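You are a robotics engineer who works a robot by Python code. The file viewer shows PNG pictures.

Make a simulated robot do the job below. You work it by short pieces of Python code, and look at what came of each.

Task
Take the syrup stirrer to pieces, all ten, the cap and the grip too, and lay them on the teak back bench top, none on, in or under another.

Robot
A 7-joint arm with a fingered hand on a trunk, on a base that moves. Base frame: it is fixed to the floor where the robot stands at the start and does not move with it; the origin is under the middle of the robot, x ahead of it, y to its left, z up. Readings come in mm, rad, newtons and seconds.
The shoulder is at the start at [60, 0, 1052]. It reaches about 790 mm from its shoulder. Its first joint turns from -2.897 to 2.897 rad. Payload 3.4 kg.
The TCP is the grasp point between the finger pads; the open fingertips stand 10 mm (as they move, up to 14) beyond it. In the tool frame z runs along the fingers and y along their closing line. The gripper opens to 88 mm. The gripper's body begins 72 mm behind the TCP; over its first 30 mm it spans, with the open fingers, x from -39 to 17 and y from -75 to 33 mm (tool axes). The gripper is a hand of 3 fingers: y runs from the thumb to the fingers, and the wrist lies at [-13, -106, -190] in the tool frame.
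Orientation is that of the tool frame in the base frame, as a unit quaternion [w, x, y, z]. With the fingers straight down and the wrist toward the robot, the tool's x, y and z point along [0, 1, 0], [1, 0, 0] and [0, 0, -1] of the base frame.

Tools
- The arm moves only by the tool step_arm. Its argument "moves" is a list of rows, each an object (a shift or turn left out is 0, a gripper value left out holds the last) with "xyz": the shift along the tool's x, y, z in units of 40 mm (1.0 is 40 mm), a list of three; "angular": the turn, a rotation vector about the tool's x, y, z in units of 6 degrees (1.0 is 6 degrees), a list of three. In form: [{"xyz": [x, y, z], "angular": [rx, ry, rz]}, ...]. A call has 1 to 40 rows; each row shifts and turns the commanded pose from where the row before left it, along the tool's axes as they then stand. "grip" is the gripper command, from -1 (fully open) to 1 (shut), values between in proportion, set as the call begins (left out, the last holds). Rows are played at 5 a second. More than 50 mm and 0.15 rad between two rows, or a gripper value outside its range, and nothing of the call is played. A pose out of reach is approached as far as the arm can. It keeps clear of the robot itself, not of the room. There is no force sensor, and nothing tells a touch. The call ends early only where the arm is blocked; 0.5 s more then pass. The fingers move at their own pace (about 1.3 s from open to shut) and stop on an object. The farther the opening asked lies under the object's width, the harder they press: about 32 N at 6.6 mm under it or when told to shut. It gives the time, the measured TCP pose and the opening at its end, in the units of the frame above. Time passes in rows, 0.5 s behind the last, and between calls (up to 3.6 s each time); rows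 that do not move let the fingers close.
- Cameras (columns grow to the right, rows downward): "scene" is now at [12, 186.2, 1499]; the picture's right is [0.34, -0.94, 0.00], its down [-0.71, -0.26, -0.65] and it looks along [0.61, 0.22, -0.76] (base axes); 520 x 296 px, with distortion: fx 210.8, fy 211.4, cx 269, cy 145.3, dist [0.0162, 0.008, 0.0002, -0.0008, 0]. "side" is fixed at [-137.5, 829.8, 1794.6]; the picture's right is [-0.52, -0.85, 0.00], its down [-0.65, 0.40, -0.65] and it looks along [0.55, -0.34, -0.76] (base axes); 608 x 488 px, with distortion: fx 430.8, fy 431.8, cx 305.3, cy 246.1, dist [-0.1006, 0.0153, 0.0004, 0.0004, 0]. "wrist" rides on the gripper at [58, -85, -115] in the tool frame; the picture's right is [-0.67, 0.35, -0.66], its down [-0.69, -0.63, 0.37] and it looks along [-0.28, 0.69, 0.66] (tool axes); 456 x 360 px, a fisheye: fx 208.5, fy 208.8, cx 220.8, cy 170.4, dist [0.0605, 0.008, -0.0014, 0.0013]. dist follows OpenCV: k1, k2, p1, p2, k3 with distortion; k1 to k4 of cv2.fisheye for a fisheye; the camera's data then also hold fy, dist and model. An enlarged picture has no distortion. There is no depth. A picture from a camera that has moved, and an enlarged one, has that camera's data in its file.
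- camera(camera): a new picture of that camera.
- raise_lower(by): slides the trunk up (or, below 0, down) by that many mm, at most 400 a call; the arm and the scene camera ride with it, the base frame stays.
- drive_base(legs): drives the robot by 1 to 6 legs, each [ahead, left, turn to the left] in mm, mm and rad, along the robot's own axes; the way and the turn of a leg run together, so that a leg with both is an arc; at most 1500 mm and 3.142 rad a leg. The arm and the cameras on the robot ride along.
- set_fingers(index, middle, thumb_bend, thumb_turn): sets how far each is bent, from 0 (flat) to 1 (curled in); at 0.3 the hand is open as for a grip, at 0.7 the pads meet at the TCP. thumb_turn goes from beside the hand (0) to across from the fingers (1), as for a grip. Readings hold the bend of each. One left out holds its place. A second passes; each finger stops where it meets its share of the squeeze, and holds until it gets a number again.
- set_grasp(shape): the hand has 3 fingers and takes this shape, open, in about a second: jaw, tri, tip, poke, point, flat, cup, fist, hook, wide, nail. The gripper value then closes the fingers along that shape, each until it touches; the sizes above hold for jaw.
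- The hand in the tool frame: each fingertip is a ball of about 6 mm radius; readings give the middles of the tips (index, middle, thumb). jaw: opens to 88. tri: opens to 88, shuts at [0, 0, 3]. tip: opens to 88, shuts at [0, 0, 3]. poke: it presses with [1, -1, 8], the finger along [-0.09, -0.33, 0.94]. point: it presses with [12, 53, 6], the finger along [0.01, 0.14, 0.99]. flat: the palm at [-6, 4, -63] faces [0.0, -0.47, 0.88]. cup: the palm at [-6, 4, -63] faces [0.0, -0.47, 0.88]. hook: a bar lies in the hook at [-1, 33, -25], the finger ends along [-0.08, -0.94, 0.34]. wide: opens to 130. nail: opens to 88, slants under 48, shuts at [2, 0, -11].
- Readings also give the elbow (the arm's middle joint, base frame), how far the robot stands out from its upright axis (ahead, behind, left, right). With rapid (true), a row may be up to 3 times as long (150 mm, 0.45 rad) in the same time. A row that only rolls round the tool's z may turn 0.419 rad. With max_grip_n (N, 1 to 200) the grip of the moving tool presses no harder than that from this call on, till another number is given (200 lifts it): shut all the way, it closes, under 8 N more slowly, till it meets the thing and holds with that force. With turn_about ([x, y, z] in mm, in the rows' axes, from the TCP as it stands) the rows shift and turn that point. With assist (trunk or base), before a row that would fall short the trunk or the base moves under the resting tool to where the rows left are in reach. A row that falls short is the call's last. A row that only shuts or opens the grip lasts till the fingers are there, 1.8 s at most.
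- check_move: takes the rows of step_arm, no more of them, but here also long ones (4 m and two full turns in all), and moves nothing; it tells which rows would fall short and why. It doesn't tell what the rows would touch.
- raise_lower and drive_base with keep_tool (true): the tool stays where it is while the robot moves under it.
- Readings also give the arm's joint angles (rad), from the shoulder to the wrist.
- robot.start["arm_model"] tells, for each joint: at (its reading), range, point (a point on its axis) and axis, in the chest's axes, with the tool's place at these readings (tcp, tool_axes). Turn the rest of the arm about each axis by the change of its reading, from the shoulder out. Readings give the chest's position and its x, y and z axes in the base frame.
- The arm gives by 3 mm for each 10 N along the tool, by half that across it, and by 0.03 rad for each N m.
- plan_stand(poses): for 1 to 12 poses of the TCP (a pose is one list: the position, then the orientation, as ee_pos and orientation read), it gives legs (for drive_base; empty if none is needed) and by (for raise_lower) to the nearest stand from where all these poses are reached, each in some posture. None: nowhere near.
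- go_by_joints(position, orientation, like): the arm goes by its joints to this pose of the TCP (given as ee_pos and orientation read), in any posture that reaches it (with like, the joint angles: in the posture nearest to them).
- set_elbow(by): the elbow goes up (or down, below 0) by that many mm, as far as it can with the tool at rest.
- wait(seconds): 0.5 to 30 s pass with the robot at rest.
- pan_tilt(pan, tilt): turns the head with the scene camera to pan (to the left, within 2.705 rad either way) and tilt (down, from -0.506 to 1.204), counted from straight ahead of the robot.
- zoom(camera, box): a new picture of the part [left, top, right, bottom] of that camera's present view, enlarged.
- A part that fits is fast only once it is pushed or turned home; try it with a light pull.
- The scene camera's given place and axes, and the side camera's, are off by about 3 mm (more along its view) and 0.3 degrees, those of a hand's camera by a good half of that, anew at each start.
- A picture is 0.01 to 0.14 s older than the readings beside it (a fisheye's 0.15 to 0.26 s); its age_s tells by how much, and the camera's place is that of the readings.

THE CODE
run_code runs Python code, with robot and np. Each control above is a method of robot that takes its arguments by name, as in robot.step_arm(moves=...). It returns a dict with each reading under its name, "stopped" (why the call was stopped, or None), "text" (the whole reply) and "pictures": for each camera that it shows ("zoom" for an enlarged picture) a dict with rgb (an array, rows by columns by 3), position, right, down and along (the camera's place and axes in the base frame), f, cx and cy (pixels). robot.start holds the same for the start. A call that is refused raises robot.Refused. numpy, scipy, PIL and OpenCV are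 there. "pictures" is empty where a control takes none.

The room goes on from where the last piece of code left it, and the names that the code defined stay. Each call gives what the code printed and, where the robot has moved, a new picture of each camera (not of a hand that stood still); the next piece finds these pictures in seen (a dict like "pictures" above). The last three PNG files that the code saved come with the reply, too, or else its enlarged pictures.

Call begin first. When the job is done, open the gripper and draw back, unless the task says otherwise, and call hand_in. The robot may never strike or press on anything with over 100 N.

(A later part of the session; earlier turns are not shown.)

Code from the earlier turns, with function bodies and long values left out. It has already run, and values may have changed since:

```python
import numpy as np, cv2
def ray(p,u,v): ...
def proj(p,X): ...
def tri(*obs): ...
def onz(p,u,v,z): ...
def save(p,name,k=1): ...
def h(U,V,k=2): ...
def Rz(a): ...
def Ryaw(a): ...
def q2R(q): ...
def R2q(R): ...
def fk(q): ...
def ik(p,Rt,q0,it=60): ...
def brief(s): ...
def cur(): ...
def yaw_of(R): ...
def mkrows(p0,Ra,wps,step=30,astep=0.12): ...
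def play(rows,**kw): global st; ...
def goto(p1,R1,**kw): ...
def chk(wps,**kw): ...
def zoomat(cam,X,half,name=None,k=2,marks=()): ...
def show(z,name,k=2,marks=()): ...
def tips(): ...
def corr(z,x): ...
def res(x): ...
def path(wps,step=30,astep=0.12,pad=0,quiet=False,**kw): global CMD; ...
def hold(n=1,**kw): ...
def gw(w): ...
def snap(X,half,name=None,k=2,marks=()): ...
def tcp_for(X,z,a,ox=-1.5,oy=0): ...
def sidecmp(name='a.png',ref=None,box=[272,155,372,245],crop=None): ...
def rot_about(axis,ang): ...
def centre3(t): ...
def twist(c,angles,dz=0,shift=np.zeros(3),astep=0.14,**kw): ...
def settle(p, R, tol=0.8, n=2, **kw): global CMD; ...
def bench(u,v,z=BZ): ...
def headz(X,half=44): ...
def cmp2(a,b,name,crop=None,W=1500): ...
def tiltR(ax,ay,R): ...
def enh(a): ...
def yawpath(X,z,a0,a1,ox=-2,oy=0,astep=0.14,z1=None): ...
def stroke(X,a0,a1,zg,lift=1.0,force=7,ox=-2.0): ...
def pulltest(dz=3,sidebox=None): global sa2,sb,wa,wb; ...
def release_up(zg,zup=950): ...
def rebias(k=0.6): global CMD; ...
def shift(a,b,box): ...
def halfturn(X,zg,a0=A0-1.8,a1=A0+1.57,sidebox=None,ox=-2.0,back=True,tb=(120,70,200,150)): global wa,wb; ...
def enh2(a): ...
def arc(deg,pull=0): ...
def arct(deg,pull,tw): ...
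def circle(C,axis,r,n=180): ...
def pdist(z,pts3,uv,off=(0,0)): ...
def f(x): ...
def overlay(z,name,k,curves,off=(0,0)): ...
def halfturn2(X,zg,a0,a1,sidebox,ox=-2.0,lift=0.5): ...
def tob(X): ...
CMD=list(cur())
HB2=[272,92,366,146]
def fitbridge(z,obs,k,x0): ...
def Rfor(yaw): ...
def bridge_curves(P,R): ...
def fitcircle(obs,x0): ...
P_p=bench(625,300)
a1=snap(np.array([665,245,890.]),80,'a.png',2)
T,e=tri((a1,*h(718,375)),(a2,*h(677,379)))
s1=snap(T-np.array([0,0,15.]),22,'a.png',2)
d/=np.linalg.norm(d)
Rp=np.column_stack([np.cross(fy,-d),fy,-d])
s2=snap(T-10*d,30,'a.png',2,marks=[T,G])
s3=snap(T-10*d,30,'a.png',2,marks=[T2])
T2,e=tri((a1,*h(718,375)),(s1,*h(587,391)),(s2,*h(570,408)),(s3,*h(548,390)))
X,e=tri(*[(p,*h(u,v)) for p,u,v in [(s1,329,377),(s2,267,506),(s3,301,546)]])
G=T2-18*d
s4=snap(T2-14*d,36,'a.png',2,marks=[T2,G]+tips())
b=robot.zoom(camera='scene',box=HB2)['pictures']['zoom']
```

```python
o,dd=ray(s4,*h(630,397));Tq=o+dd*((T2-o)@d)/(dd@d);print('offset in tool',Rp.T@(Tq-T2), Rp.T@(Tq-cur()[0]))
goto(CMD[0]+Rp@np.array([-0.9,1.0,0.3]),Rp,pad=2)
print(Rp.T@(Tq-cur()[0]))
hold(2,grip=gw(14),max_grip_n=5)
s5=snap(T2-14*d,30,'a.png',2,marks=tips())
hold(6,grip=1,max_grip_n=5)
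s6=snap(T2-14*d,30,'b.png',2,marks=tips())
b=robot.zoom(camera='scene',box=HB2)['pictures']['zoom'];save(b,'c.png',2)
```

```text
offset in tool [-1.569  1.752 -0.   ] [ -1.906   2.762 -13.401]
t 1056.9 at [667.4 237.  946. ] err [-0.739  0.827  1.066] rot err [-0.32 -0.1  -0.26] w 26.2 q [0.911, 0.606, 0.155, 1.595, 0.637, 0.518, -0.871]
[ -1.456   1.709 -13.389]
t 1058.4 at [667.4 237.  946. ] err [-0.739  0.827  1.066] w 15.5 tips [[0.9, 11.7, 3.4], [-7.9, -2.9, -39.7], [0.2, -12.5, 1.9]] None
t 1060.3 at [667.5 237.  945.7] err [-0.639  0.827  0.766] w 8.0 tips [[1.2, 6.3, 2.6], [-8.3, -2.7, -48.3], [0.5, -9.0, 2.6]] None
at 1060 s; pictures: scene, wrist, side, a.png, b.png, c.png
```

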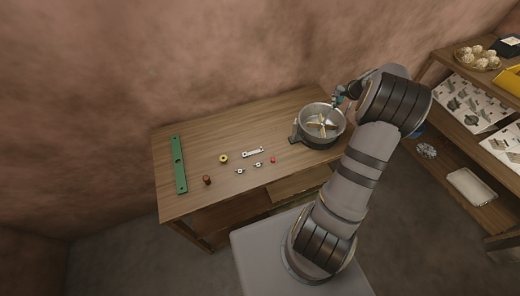

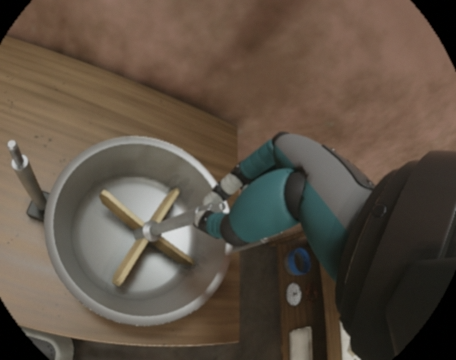

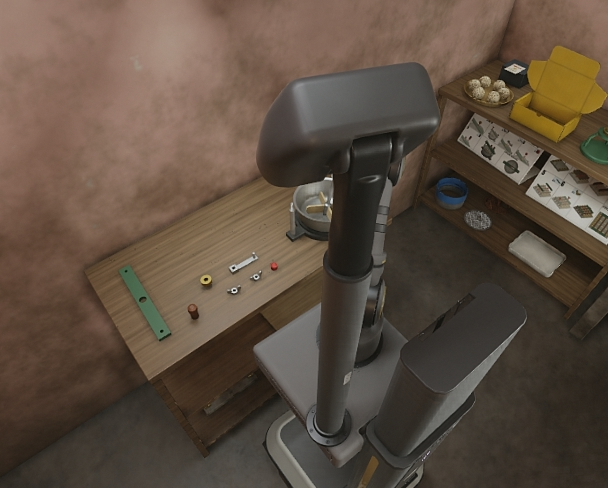

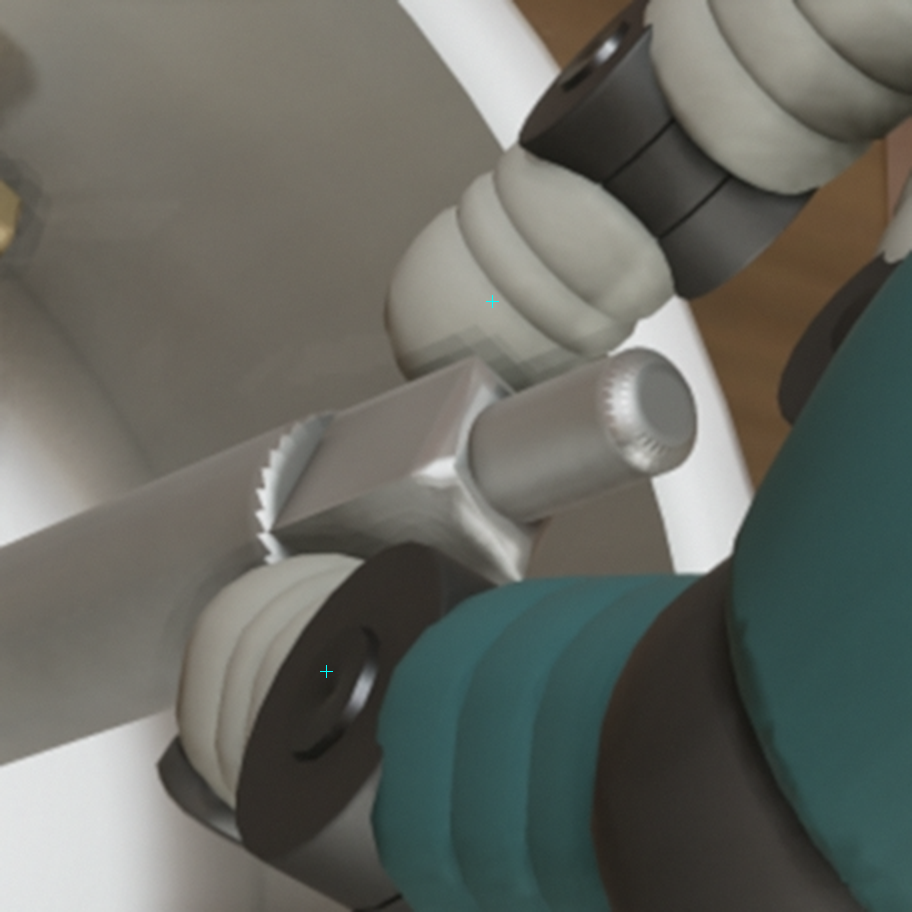

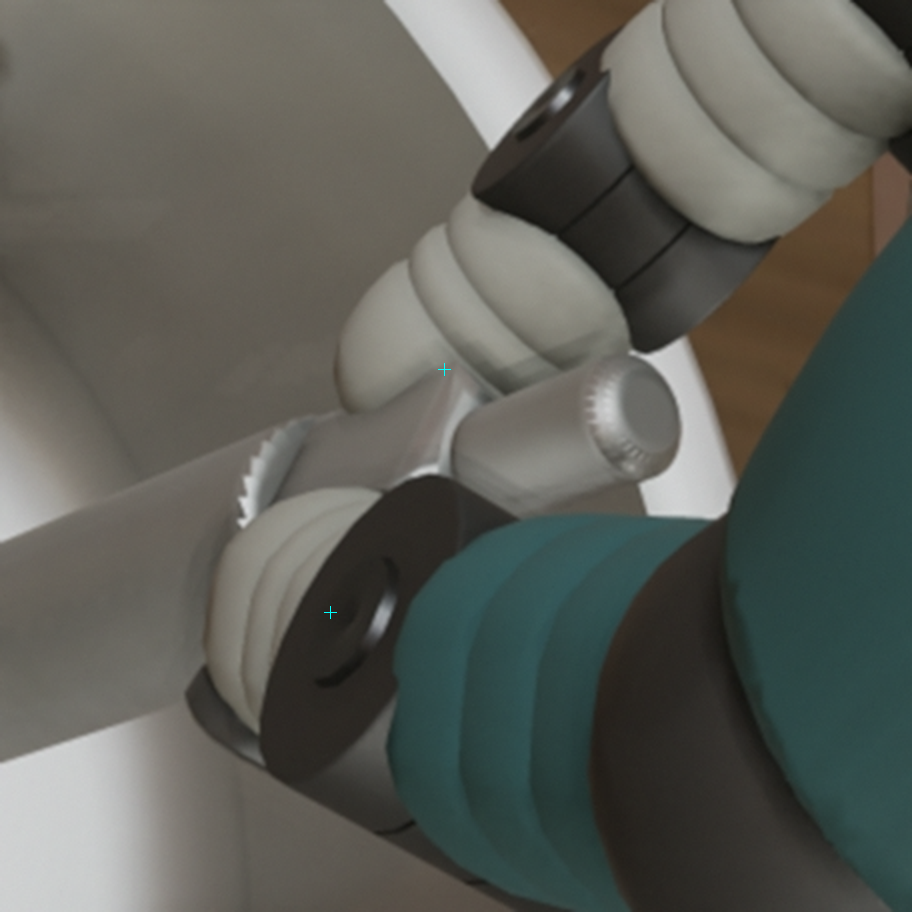

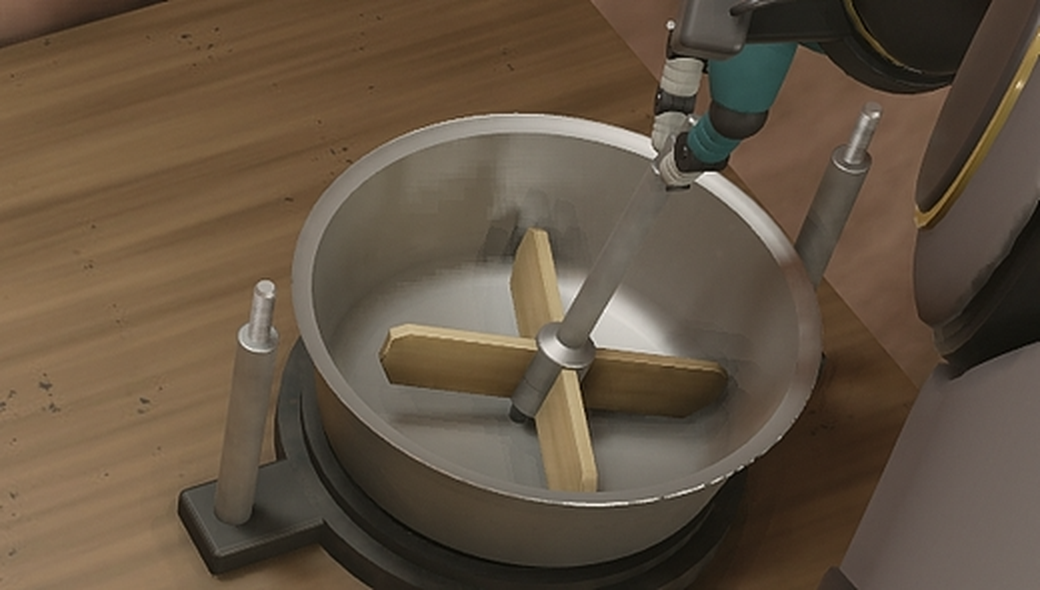

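```python
def intool(pic,U,V,axis,val):
    o,dd=ray(pic,*h(U,V));p,R=pic['tcp'];o=R.T@(o-p);dd=R.T@dd
    return o+dd*(val-o[axis])/dd[axis]
for y in (-1.5,-0.5,0.5,1.5): print(y,intool(s6,647,417,1,y), intool(s5,664,402,1,y))
print('index ball s4',intool(s4,517,243,2,2.6),'s5',intool(s5,478,312,2,2.6))
TT=[]
for i in range(5):
    st=robot.wait(seconds=0.5);TT.append(st['fingertips'])
print(np.mean(TT,0),np.std(TT,0),st['gripper_width'],st['bend'])
s7=snap(T2-14*d,30,'b.png',2,marks=tips())
```

```text
-1.5 [ -0.57   -1.5   -15.442] [  0.12  -1.5  -16.32]
-0.5 [ -1.261  -0.5   -14.23 ] [ -0.563  -0.5   -15.118]
0.5 [ -1.952   0.5   -13.018] [ -1.245   0.5   -13.916]
1.5 [ -2.644   1.5   -11.806] [ -1.927   1.5   -12.714]
index ball s4 [ 1.347 18.961  2.6  ] s5 [1.759 9.887 2.6  ]
[[  1.2    6.3    2.6 ]
 [ -8.3   -2.7  -48.3 ]
 [  0.44  -8.94   2.48]] [[0.   0.   0.  ]
 [0.   0.   0.  ]
 [0.12 0.12 0.24]] 7.3 [0.69, 1.0, 0.67, 1.0]
at 1063 s; pictures: scene, wrist, side, b.png
```

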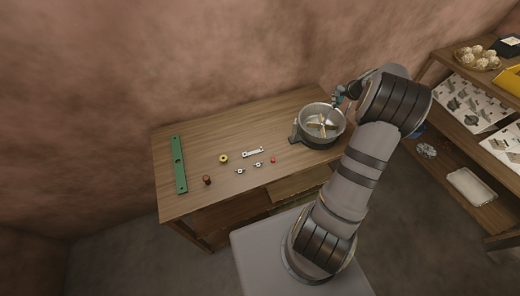

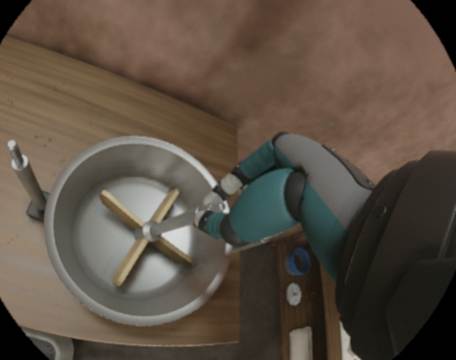

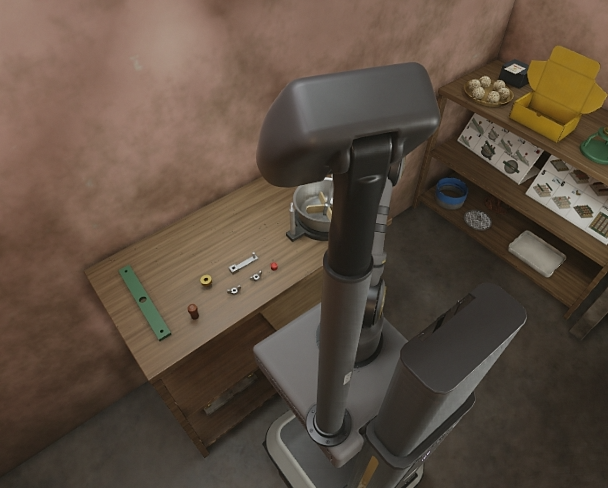

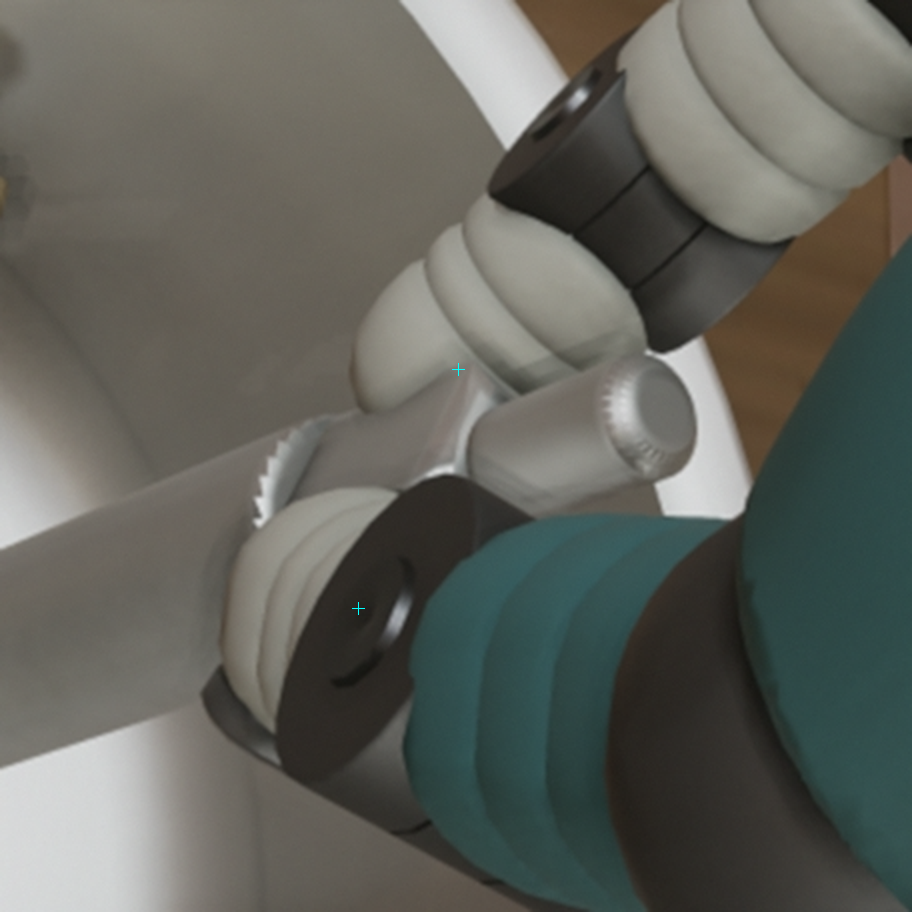

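```python
hold(3,grip=gw(16),max_grip_n=5)
goto(CMD[0]+Rp@np.array([-2.0,0.3,0]),Rp,pad=3)
hold(6,grip=1,max_grip_n=5)
s8=snap(T2-14*d,30,'a.png',2,marks=tips())
hold(6,grip=1,max_grip_n=14)
s9=snap(T2-14*d,30,'b.png',2,marks=tips())
b=robot.zoom(camera='scene',box=HB2)['pictures']['zoom'];save(b,'c.png',2)
```

```text
t 1064.9 at [667.4 237.  946. ] err [-0.739  0.827  1.066] w 15.8 tips [[0.4, 14.3, 3.5], [-7.7, -3.4, -39.6], [-0.4, -13.6, 2.0]] None
t 1065.8 at [667.7 234.7 945.5] err [-0.211  0.502  0.938] rot err [-0.32 -0.1  -0.26] w 15.8 q [0.913, 0.609, 0.154, 1.588, 0.635, 0.52, -0.871]
t 1067.8 at [667.5 234.7 945.6] err [-0.411  0.502  1.038] w 1.5 tips [[0.8, 7.6, 4.1], [-6.7, -3.0, -47.6], [-1.0, -8.9, 2.9]] None
t 1069.3 at [667.6 234.7 945.3] err [-0.311  0.502  0.738] w 2.7 tips [[2.3, 7.4, 3.4], [-6.9, -1.5, -50.1], [-0.8, -6.3, 1.8]] None
at 1069 s; pictures: scene, wrist, side, a.png, b.png, c.png
```

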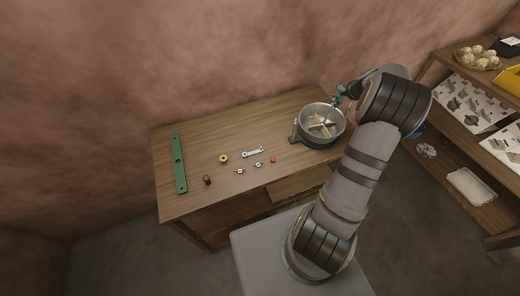

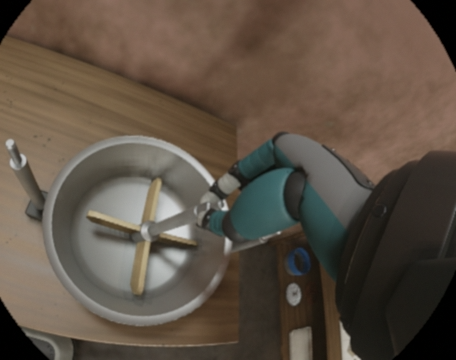

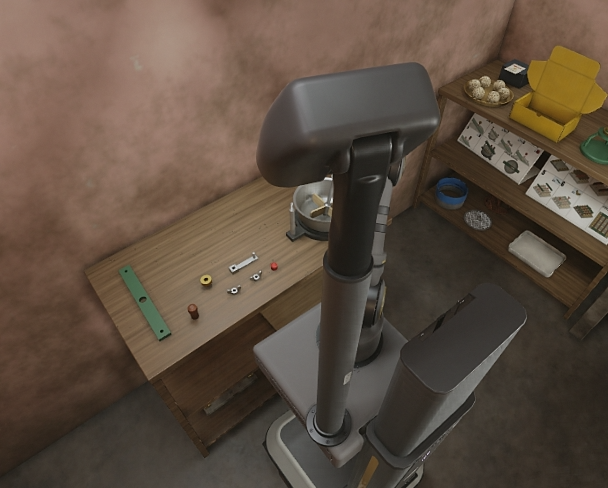

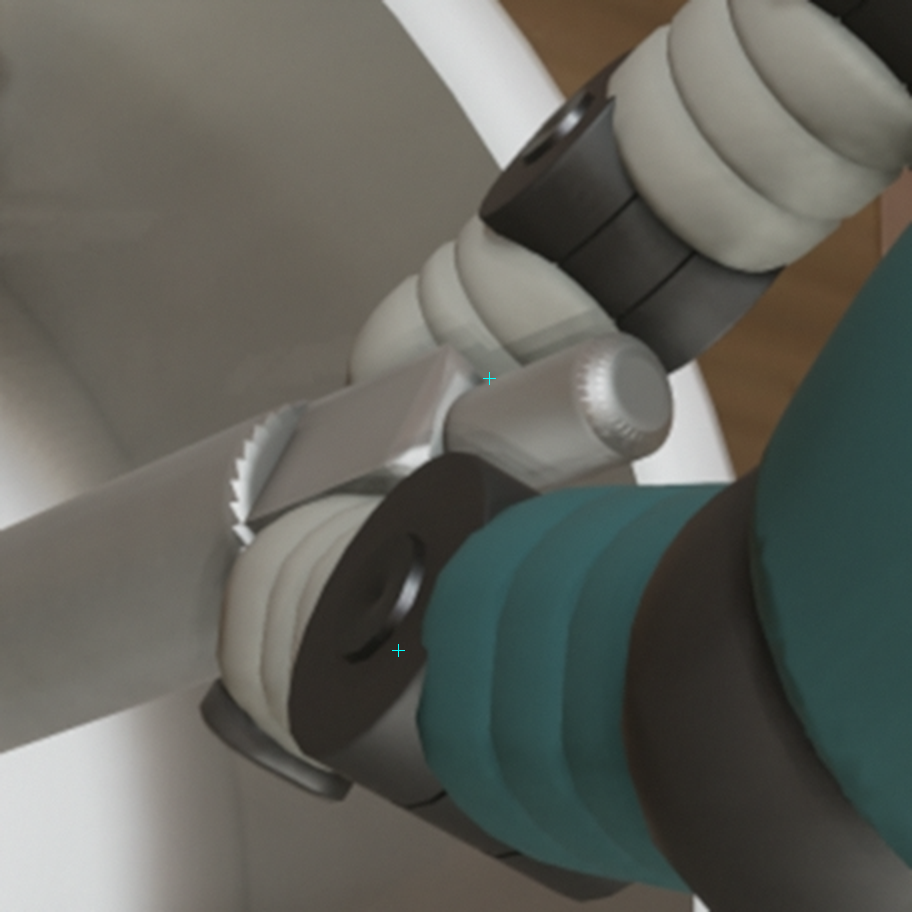

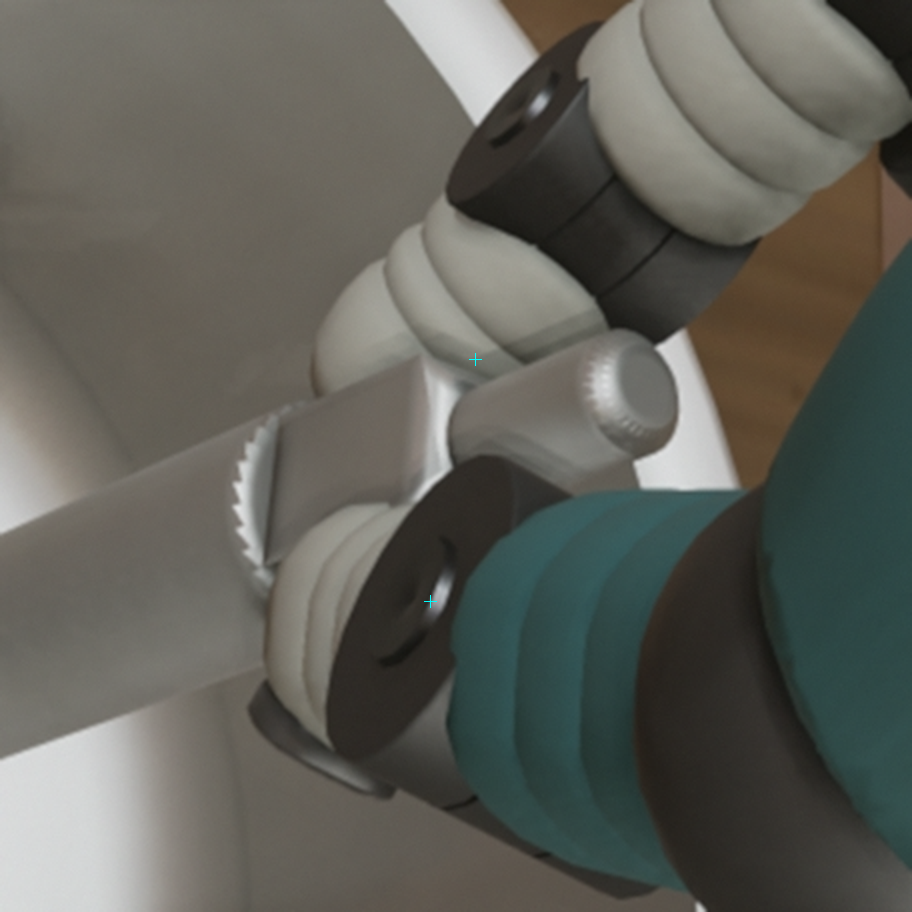

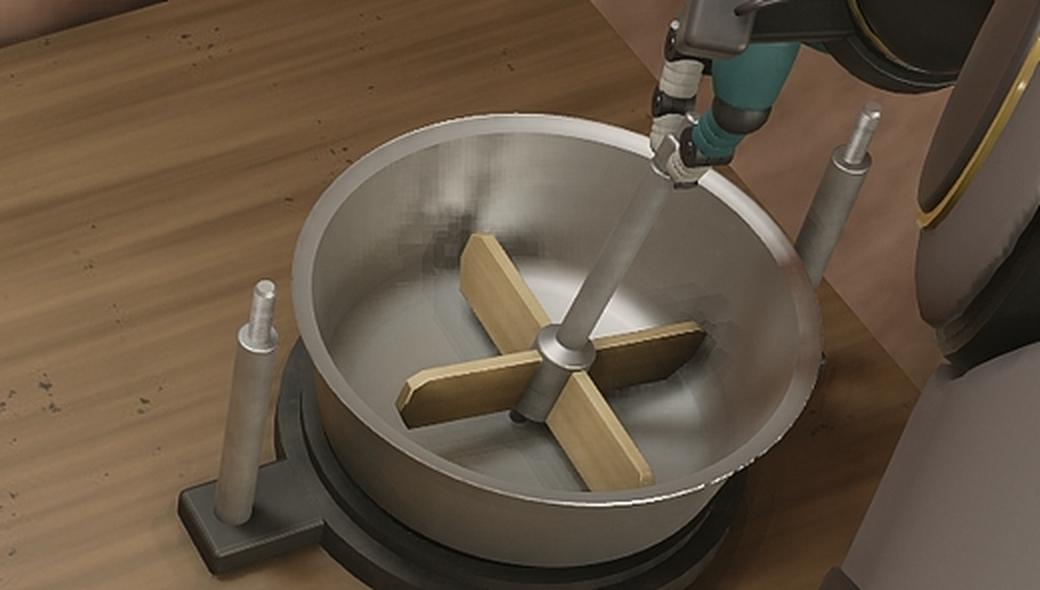

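```python
hold(6,grip=1,max_grip_n=6)
s10=snap(T2-14*d,30,'a.png',2,marks=tips())
hold(8)
s11=snap(T2-14*d,30,'b.png',2,marks=tips())
b=robot.zoom(camera='scene',box=HB2)['pictures']['zoom'];save(b,'c.png',2)
```

```text
t 1070.8 at [667.7 234.8 945. ] err [-0.211  0.602  0.438] w 3.0 tips [[1.4, 7.3, 4.5], [-6.9, -1.5, -50.1], [3.0, -8.3, 2.7]] None
t 1072.5 at [667.7 234.8 945.3] err [-0.211  0.602  0.738] w 1.8 tips [[1.4, 7.3, 4.5], [-6.9, -1.5, -50.1], [1.0, -7.9, 2.9]] None
at 1073 s; pictures: scene, wrist, side, a.png, b.png, c.png
```

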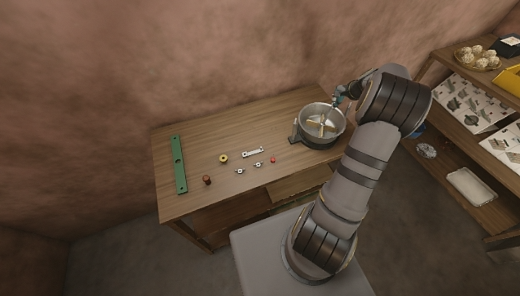

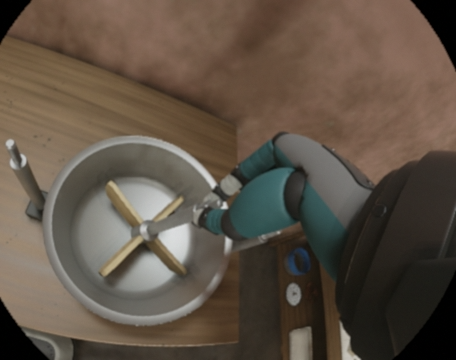

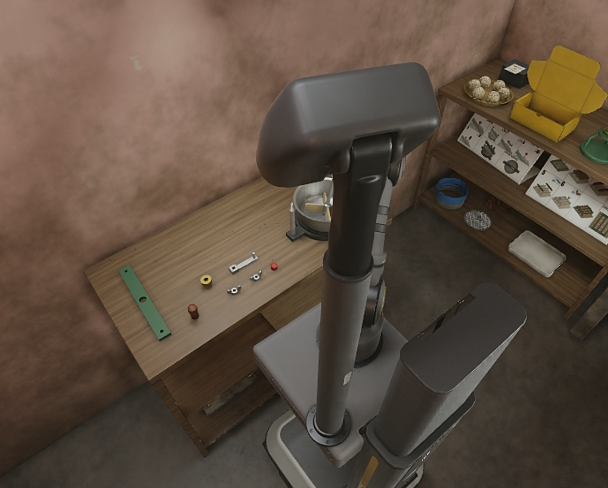

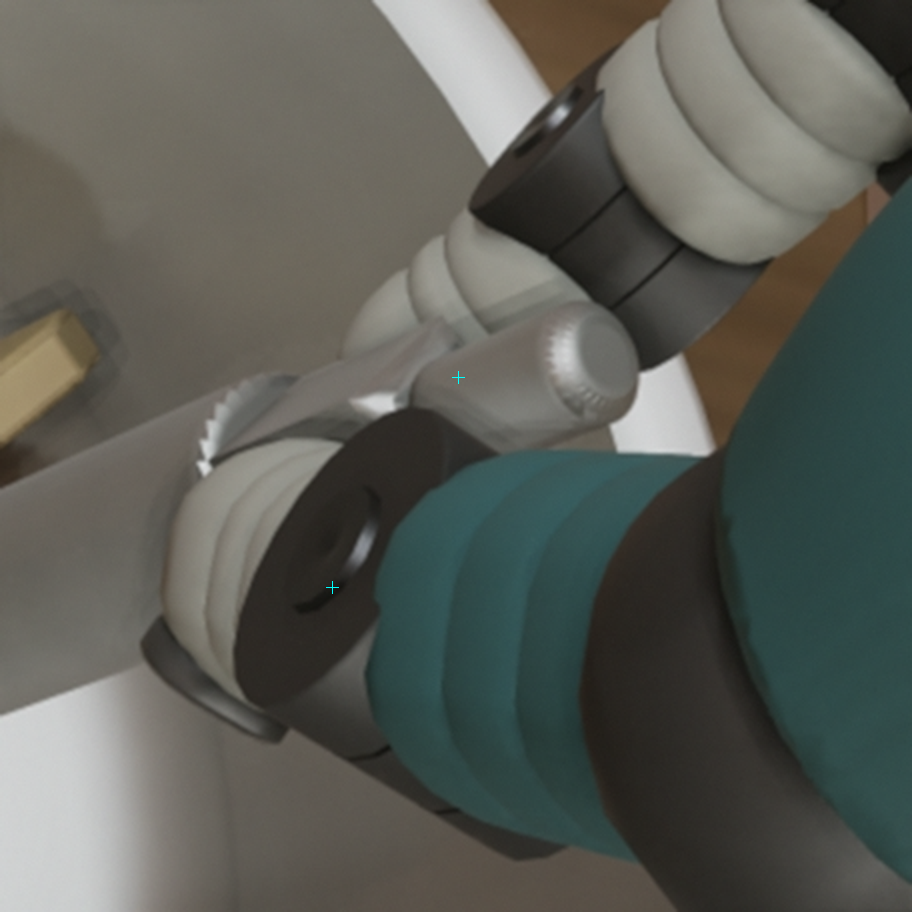

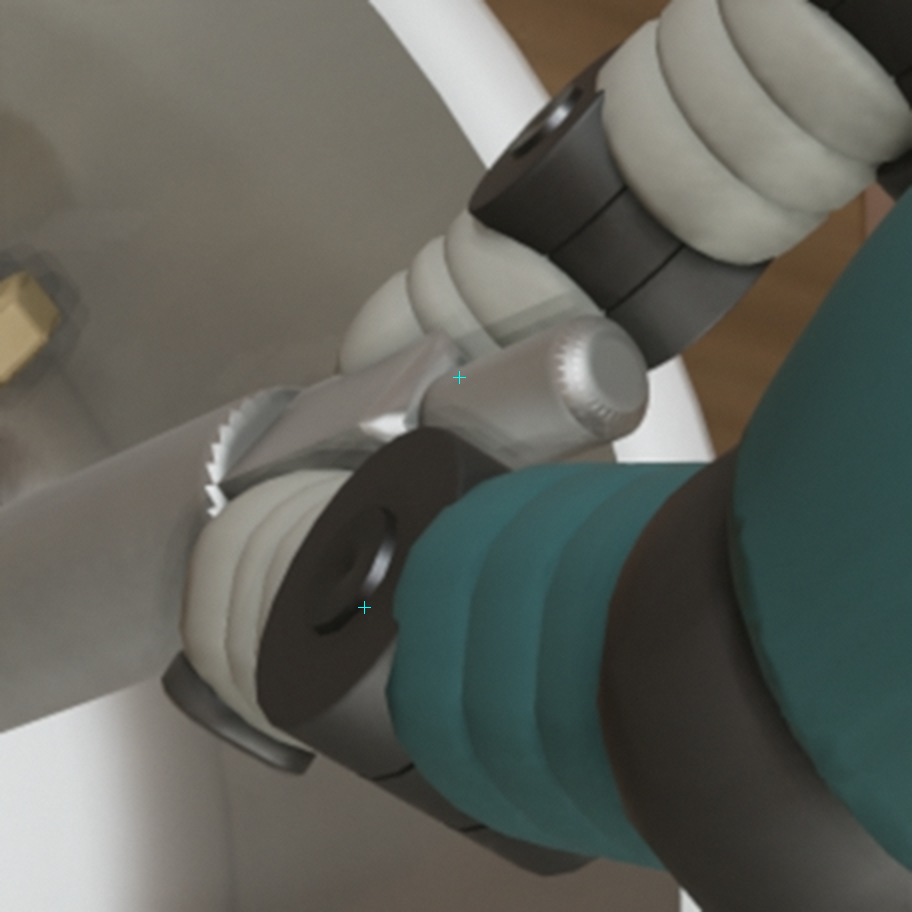

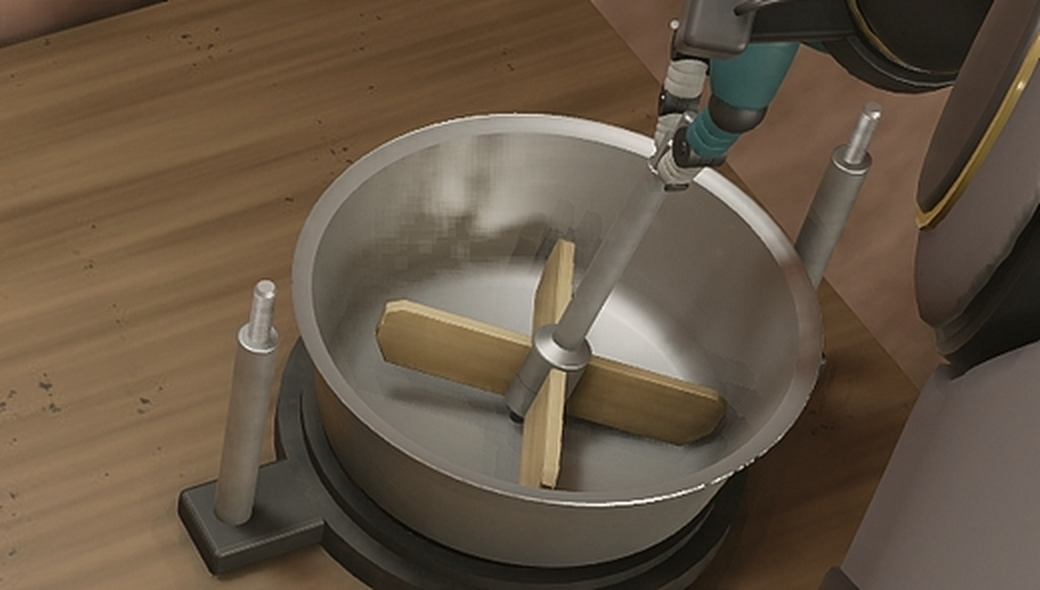

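```python
hold(4,grip=gw(24),max_grip_n=6)
goto(CMD[0]+60*d,Rp,step=15,pad=2)
s12=snap(np.array([665,245,890.]),80,'a.png',2,marks=[T2])
b=robot.zoom(camera='scene',box=HB2)['pictures']['zoom'];save(b,'c.png',2)
def Rside(up,psi,beta):
    x0=np.array(up,float);x0/=np.linalg.norm(x0)
    z0=np.array([np.cos(psi),np.sin(psi),0]);z0-=x0*(z0@x0);z0/=np.linalg.norm(z0)
    y0=np.cross(z0,x0)
    z=np.cos(beta)*z0-np.sin(beta)*x0;x=np.cos(beta)*x0+np.sin(beta)*z0
    return np.column_stack([x,y0,z])
print(P_p, bench(625,300), bench(430,300))
print(robot.start['arm_model'])
G2=T2-42*d
for psi in (0.0,0.2,0.5):
    Rs=Rside(d,psi,0.4)
    print('psi',psi,'wrist',G2+Rs@np.array([-13,-106,-190.]))
    chk([(np.array([640,260,1060.]),Rp),(np.array([620,250,1040.]),Rs),(G2-60*Rs[:,2],Rs),(G2,Rs),(G2+np.array([0,25,100.]),Rside([0,0,1],psi,0.4)),(bench(230,250,1025),Rside([0,0,1],psi+0.2,0.4)),(bench(430,285,1020),Rside([0,0,1],psi+0.4,0.4)),(bench(625,300,950),Rside([0,0,1],psi+0.7,0.4)),(bench(625,300,898),Rside([0,0,1],psi+0.7,0.4))])
```

```text
t 1075.3 at [667.6 234.7 945.4] err [-0.311  0.502  0.838] w 22.8 tips [[0.0, 18.1, 3.7], [-7.3, -3.4, -39.6], [0.2, -19.1, 1.8]] None
t 1076.7 at [ 666.   223.7 1003.5] err [-0.712  0.481 -0.037] rot err [-0.32 -0.1  -0.26] w 22.8 q [0.888, 0.534, 0.096, 1.499, 0.569, 0.675, -0.761]
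[769.755 735.825 781.   ] [769.755 735.825 781.   ] [796.47  542.658 781.   ]
{'at': [-0.99763, 0.00733, 0.02793, 1.68983, -0.5997, 1.14808, 1.19433], 'range': [[-2.86234, 2.86234], [-1.46608, 2.05949], [-2.56563, 2.56563], [0.03491, 2.56563], [-2.86234, 2.86234], [-2.00713, 2.00713], [-3.00197, 3.00197]], 'point': [[60.6, -0.9, -153.2], [60.7, -1.0, 0.3], [61.0, -0.6, 78.4], [79.6, 29.6, 260.5], [133.0, 117.6, 282.0], [241.7, 296.7, 255.5], [283.8, 296.8, 199.5]], 'axis': [[-0.0006, 0.001, -1.0], [-0.8401, 0.5424, 0.001], [0.0046, 0.0051, 1.0], [-0.8549, 0.5188, 0.0012], [0.5145, 0.8482, -0.1255], [-0.7431, 0.3681, -0.5589], [0.6013, 0.0007, -0.799]], 'slides': [False, False, False, False, False, False, False], 'tcp': [347.5, 309.6, 65.6], 'tool_axes': [[0.0, 1.0, 0.0009], [1.0, 0.0, -0.0006], [-0.0006, 0.0009, -1.0]]}
psi 0.0 wrist [486.691 335.874 994.716]
every row is in reach
fingertips at the last pose, as now bent (base frame): [[783.0, 725.0, 898.0], [736.0, 713.0, 909.0], [757.0, 752.0, 899.0]]
psi 0.2 wrist [469.438 299.295 987.555]
every row is in reach
fingertips at the last pose, as now bent (base frame): [[785.0, 728.0, 898.0], [742.0, 707.0, 909.0], [755.0, 749.0, 899.0]]
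psi 0.5 wrist [457.967 239.629 976.214]
every row is in reach
fingertips at the last pose, as now bent (base frame): [[787.0, 733.0, 898.0], [751.0, 700.0, 909.0], [751.0, 745.0, 899.0]]
at 1077 s; pictures: scene, wrist, side, a.png, c.png
```

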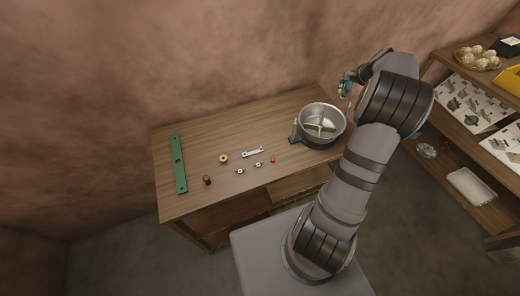

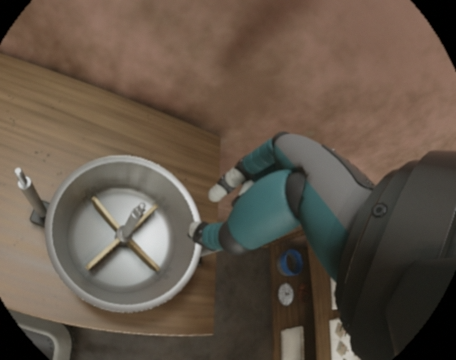

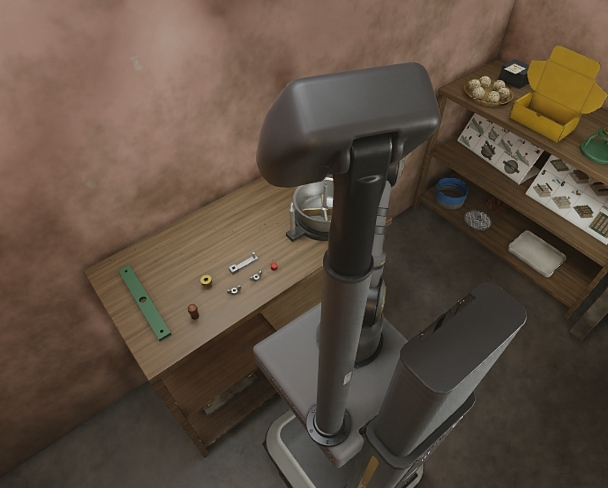

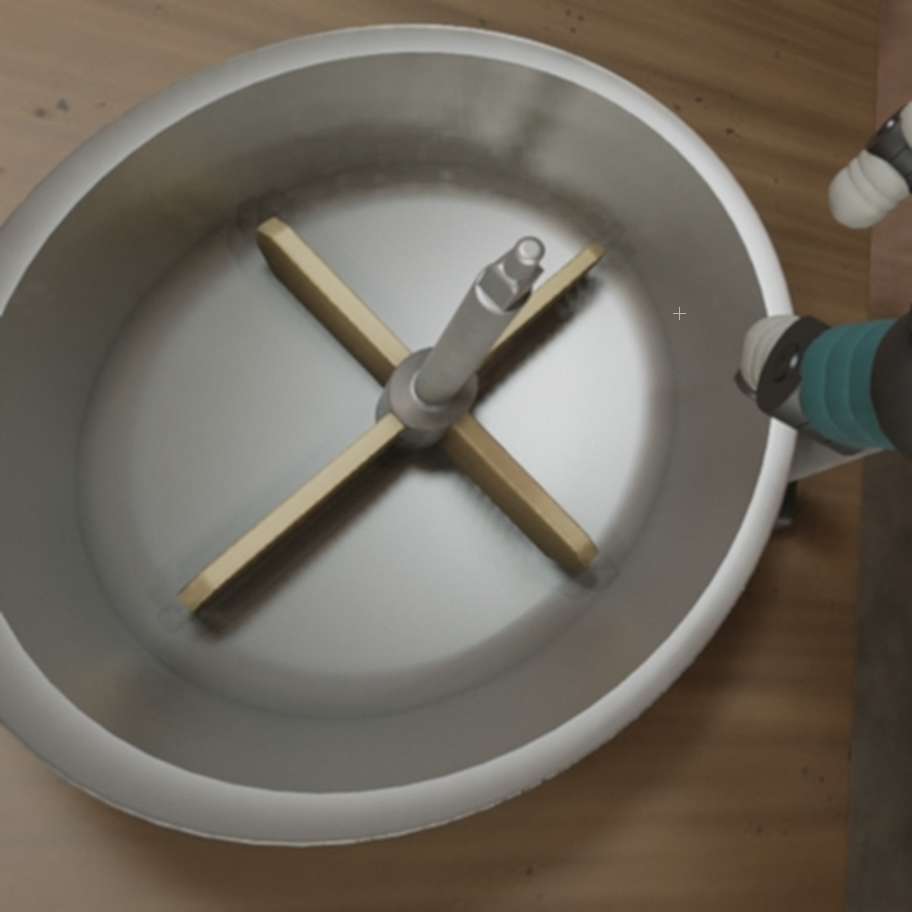

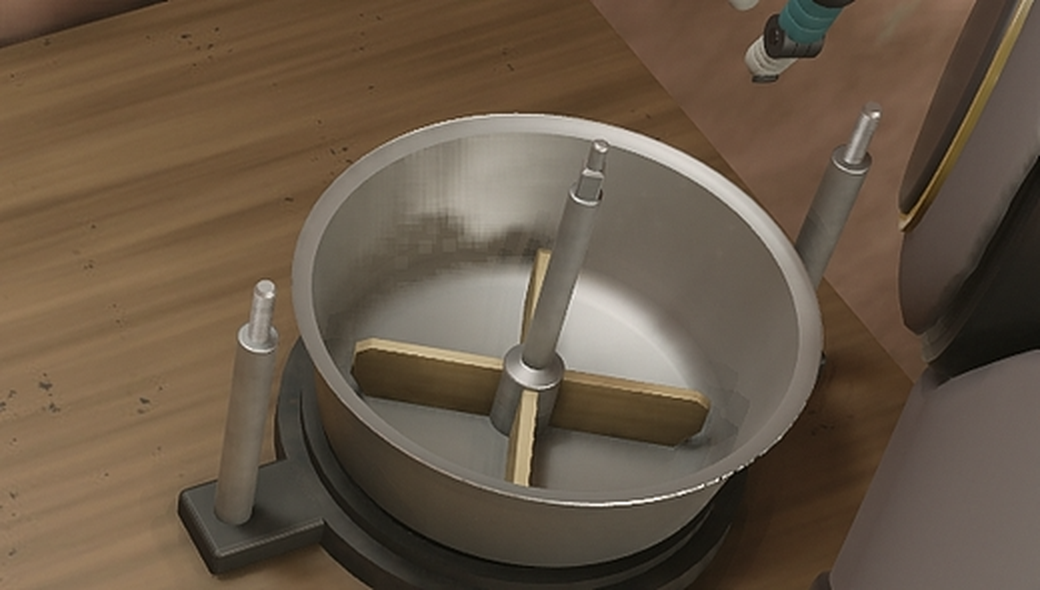

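```python
Rs=Rside([0,0,1],0.15,0.4)
goto(np.array([640,260,1060.]),Rp,pad=1)
st=robot.set_grasp(shape='jaw')
hold(1,grip=gw(44),max_grip_n=10)
goto(np.array([620,262,1030.]),Rs,astep=0.11,pad=3)
print(st['elbow'],st['stopped'])
```

```text
t 1077.9 at [ 640.3  260.5 1058.1] err [ 0.3  0.5 -1.9] rot err [-0.32 -0.11 -0.1 ] w 22.8 q [0.859, 0.302, 0.082, 1.648, 0.538, 0.737, -0.677]
t 1080.7 at [ 640.5  260.5 1058.3] err [ 0.5  0.5 -1.7] w 43.6 tips [[5.3, 27.1, 3.9], [-8.9, 27.8, 3.0], [-0.3, -29.1, 3.7]] None
t 1085.1 at [ 619.6  262.  1030.9] err [-0.4  0.   0.9] rot err [-0.08  0.14  0.03] w 44.2 q [2.138, 1.33, 1.532, 2.424, 0.375, -0.878, -0.244]
[127.2, 259.7, 1151.7] None
at 1085 s; pictures: scene, wrist, side
```

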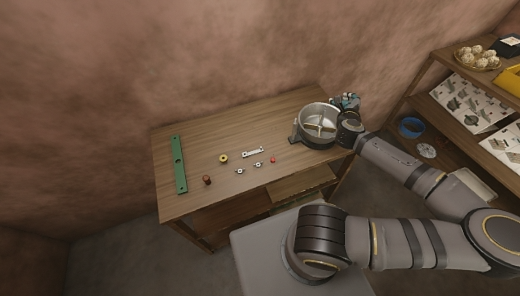

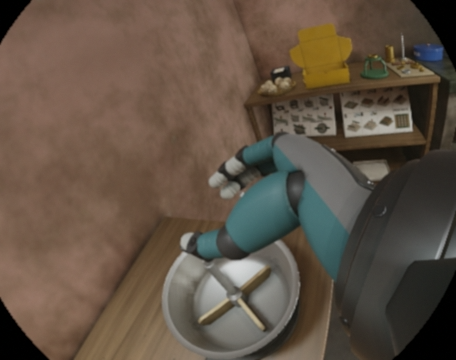

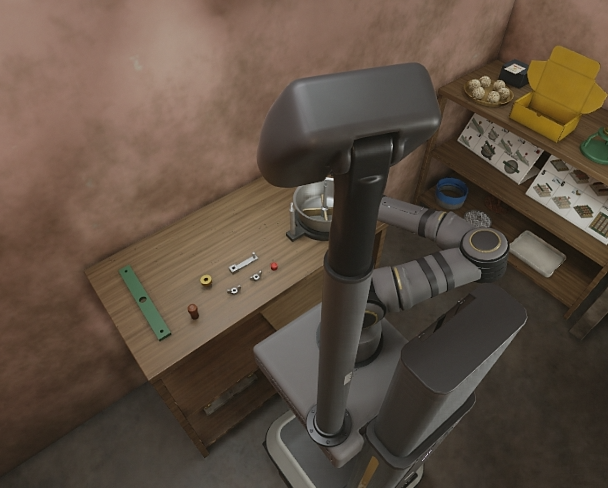

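```python
G2=np.array([671.2,268.6,911.])
chk([(G2-55*Rs[:,2],Rs),(G2,Rs),(G2+np.array([0,0,100.]),Rs),(bench(230,250,1015),Rside([0,0,1],0.35,0.4)),(bench(430,285,1010),Rside([0,0,1],0.55,0.4)),(bench(625,300,950),Rside([0,0,1],0.85,0.4)),(bench(625,300,898),Rside([0,0,1],0.85,0.4))])
goto(G2-55*Rs[:,2]+np.array([0,0,40.]),Rs,pad=2)
goto(G2-50*Rs[:,2],Rs,step=12,pad=3)
print(st['elbow'])
Ttop=np.array([671.2,268.6,951.])
q1=snap(G2,70,'a.png',2,marks=[G2,Ttop,np.array([671.2,268.6,832.])])
b=robot.zoom(camera='scene',box=[272,85,386,150])['pictures']['zoom'];save(b,'c.png',2)
```

```text
every row is in reach
fingertips at the last pose, as now bent (base frame): [[795.0, 722.0, 901.0], [791.0, 717.0, 888.0], [751.0, 757.0, 896.0]]
t 1086.3 at [619.5 262.1 973.6] err [-1.61   1.07   1.182] rot err [-0.15  0.14  0.12] w 44.2 q [2.096, 1.48, 1.326, 2.395, 0.106, -0.902, -0.204]
t 1088.0 at [625.  263.2 931. ] err [-0.664  1.482  0.529] rot err [-0.15  0.14  0.12] w 44.2 q [2.049, 1.573, 1.201, 2.332, -0.061, -0.913, -0.161]
[145.3, 248.2, 1084.1]
at 1088 s; pictures: scene, wrist, side, a.png, c.png
```

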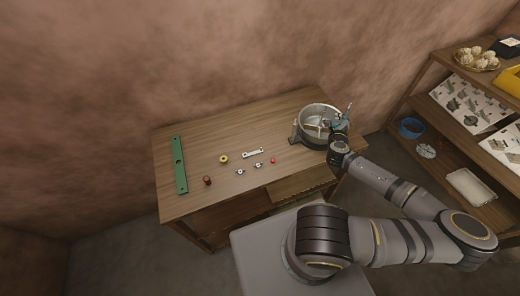

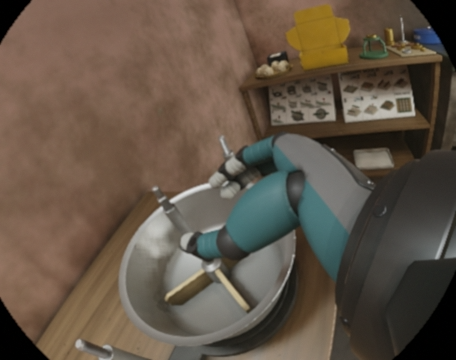

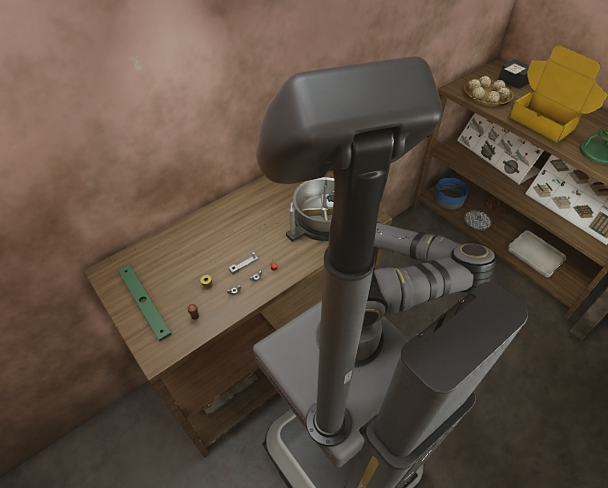

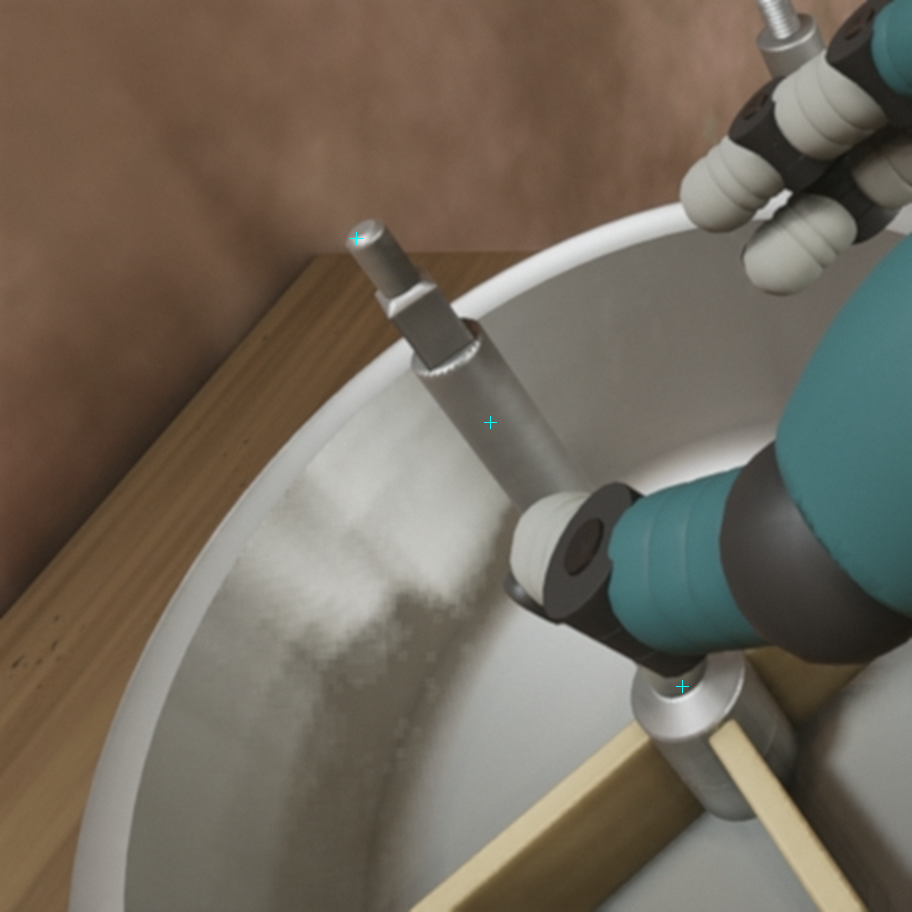

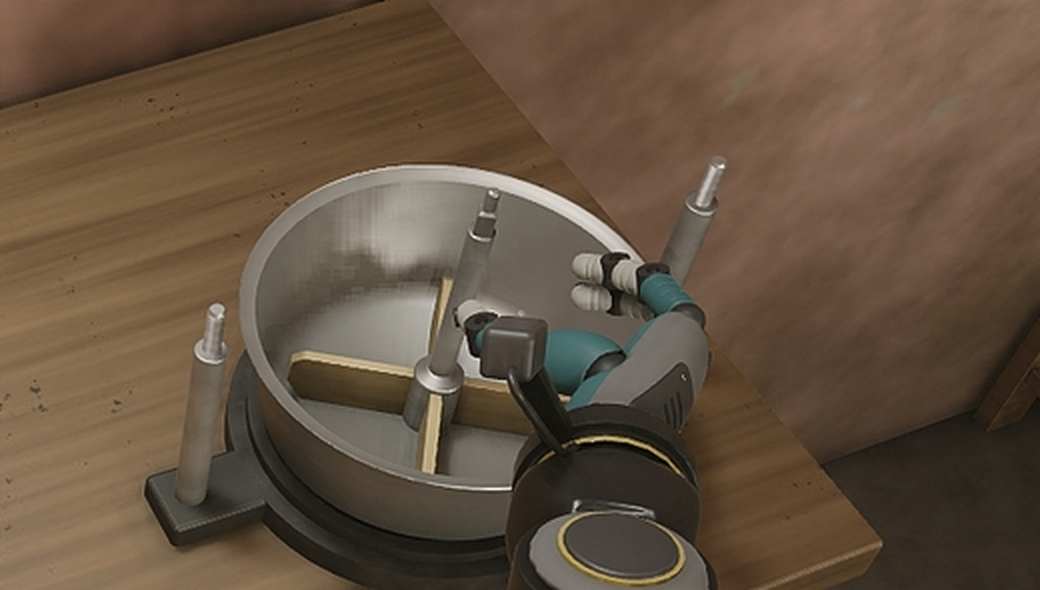

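```python
Tt,e=tri((q1,*h(370,230)),(s12,*h(530,248)));print(Tt,e, onz(q1,*h(370,230),951), onz(s12,*h(530,248),951))
G2=np.array([670.5,268.0,911.])
goto(G2+3.5*Rs[:,2]+np.array([0.5,-1.0,0]),Rs,step=10,pad=3)
q2=snap(G2,60,'a.png',2,marks=[G2,Ttop]+tips())
b=robot.zoom(camera='scene',box=[272,85,386,150])['pictures']['zoom'];save(b,'c.png',2)
p,R=cur();print(R.T@(G2-p))
```

```text
[672.999 265.384 949.47 ] [0.0, 0.0] [670.233 266.696 951.   ] [672.37  265.512 951.   ]
t 1089.8 at [672.8 267.4 910.9] err [-1.388 -0.082  1.263] rot err [-0.15  0.14  0.12] w 44.2 q [1.852, 1.653, 1.203, 2.154, -0.066, -0.948, -0.159]
[-0.762 -0.941 -2.048]
at 1090 s; pictures: scene, wrist, side, a.png, c.png
```

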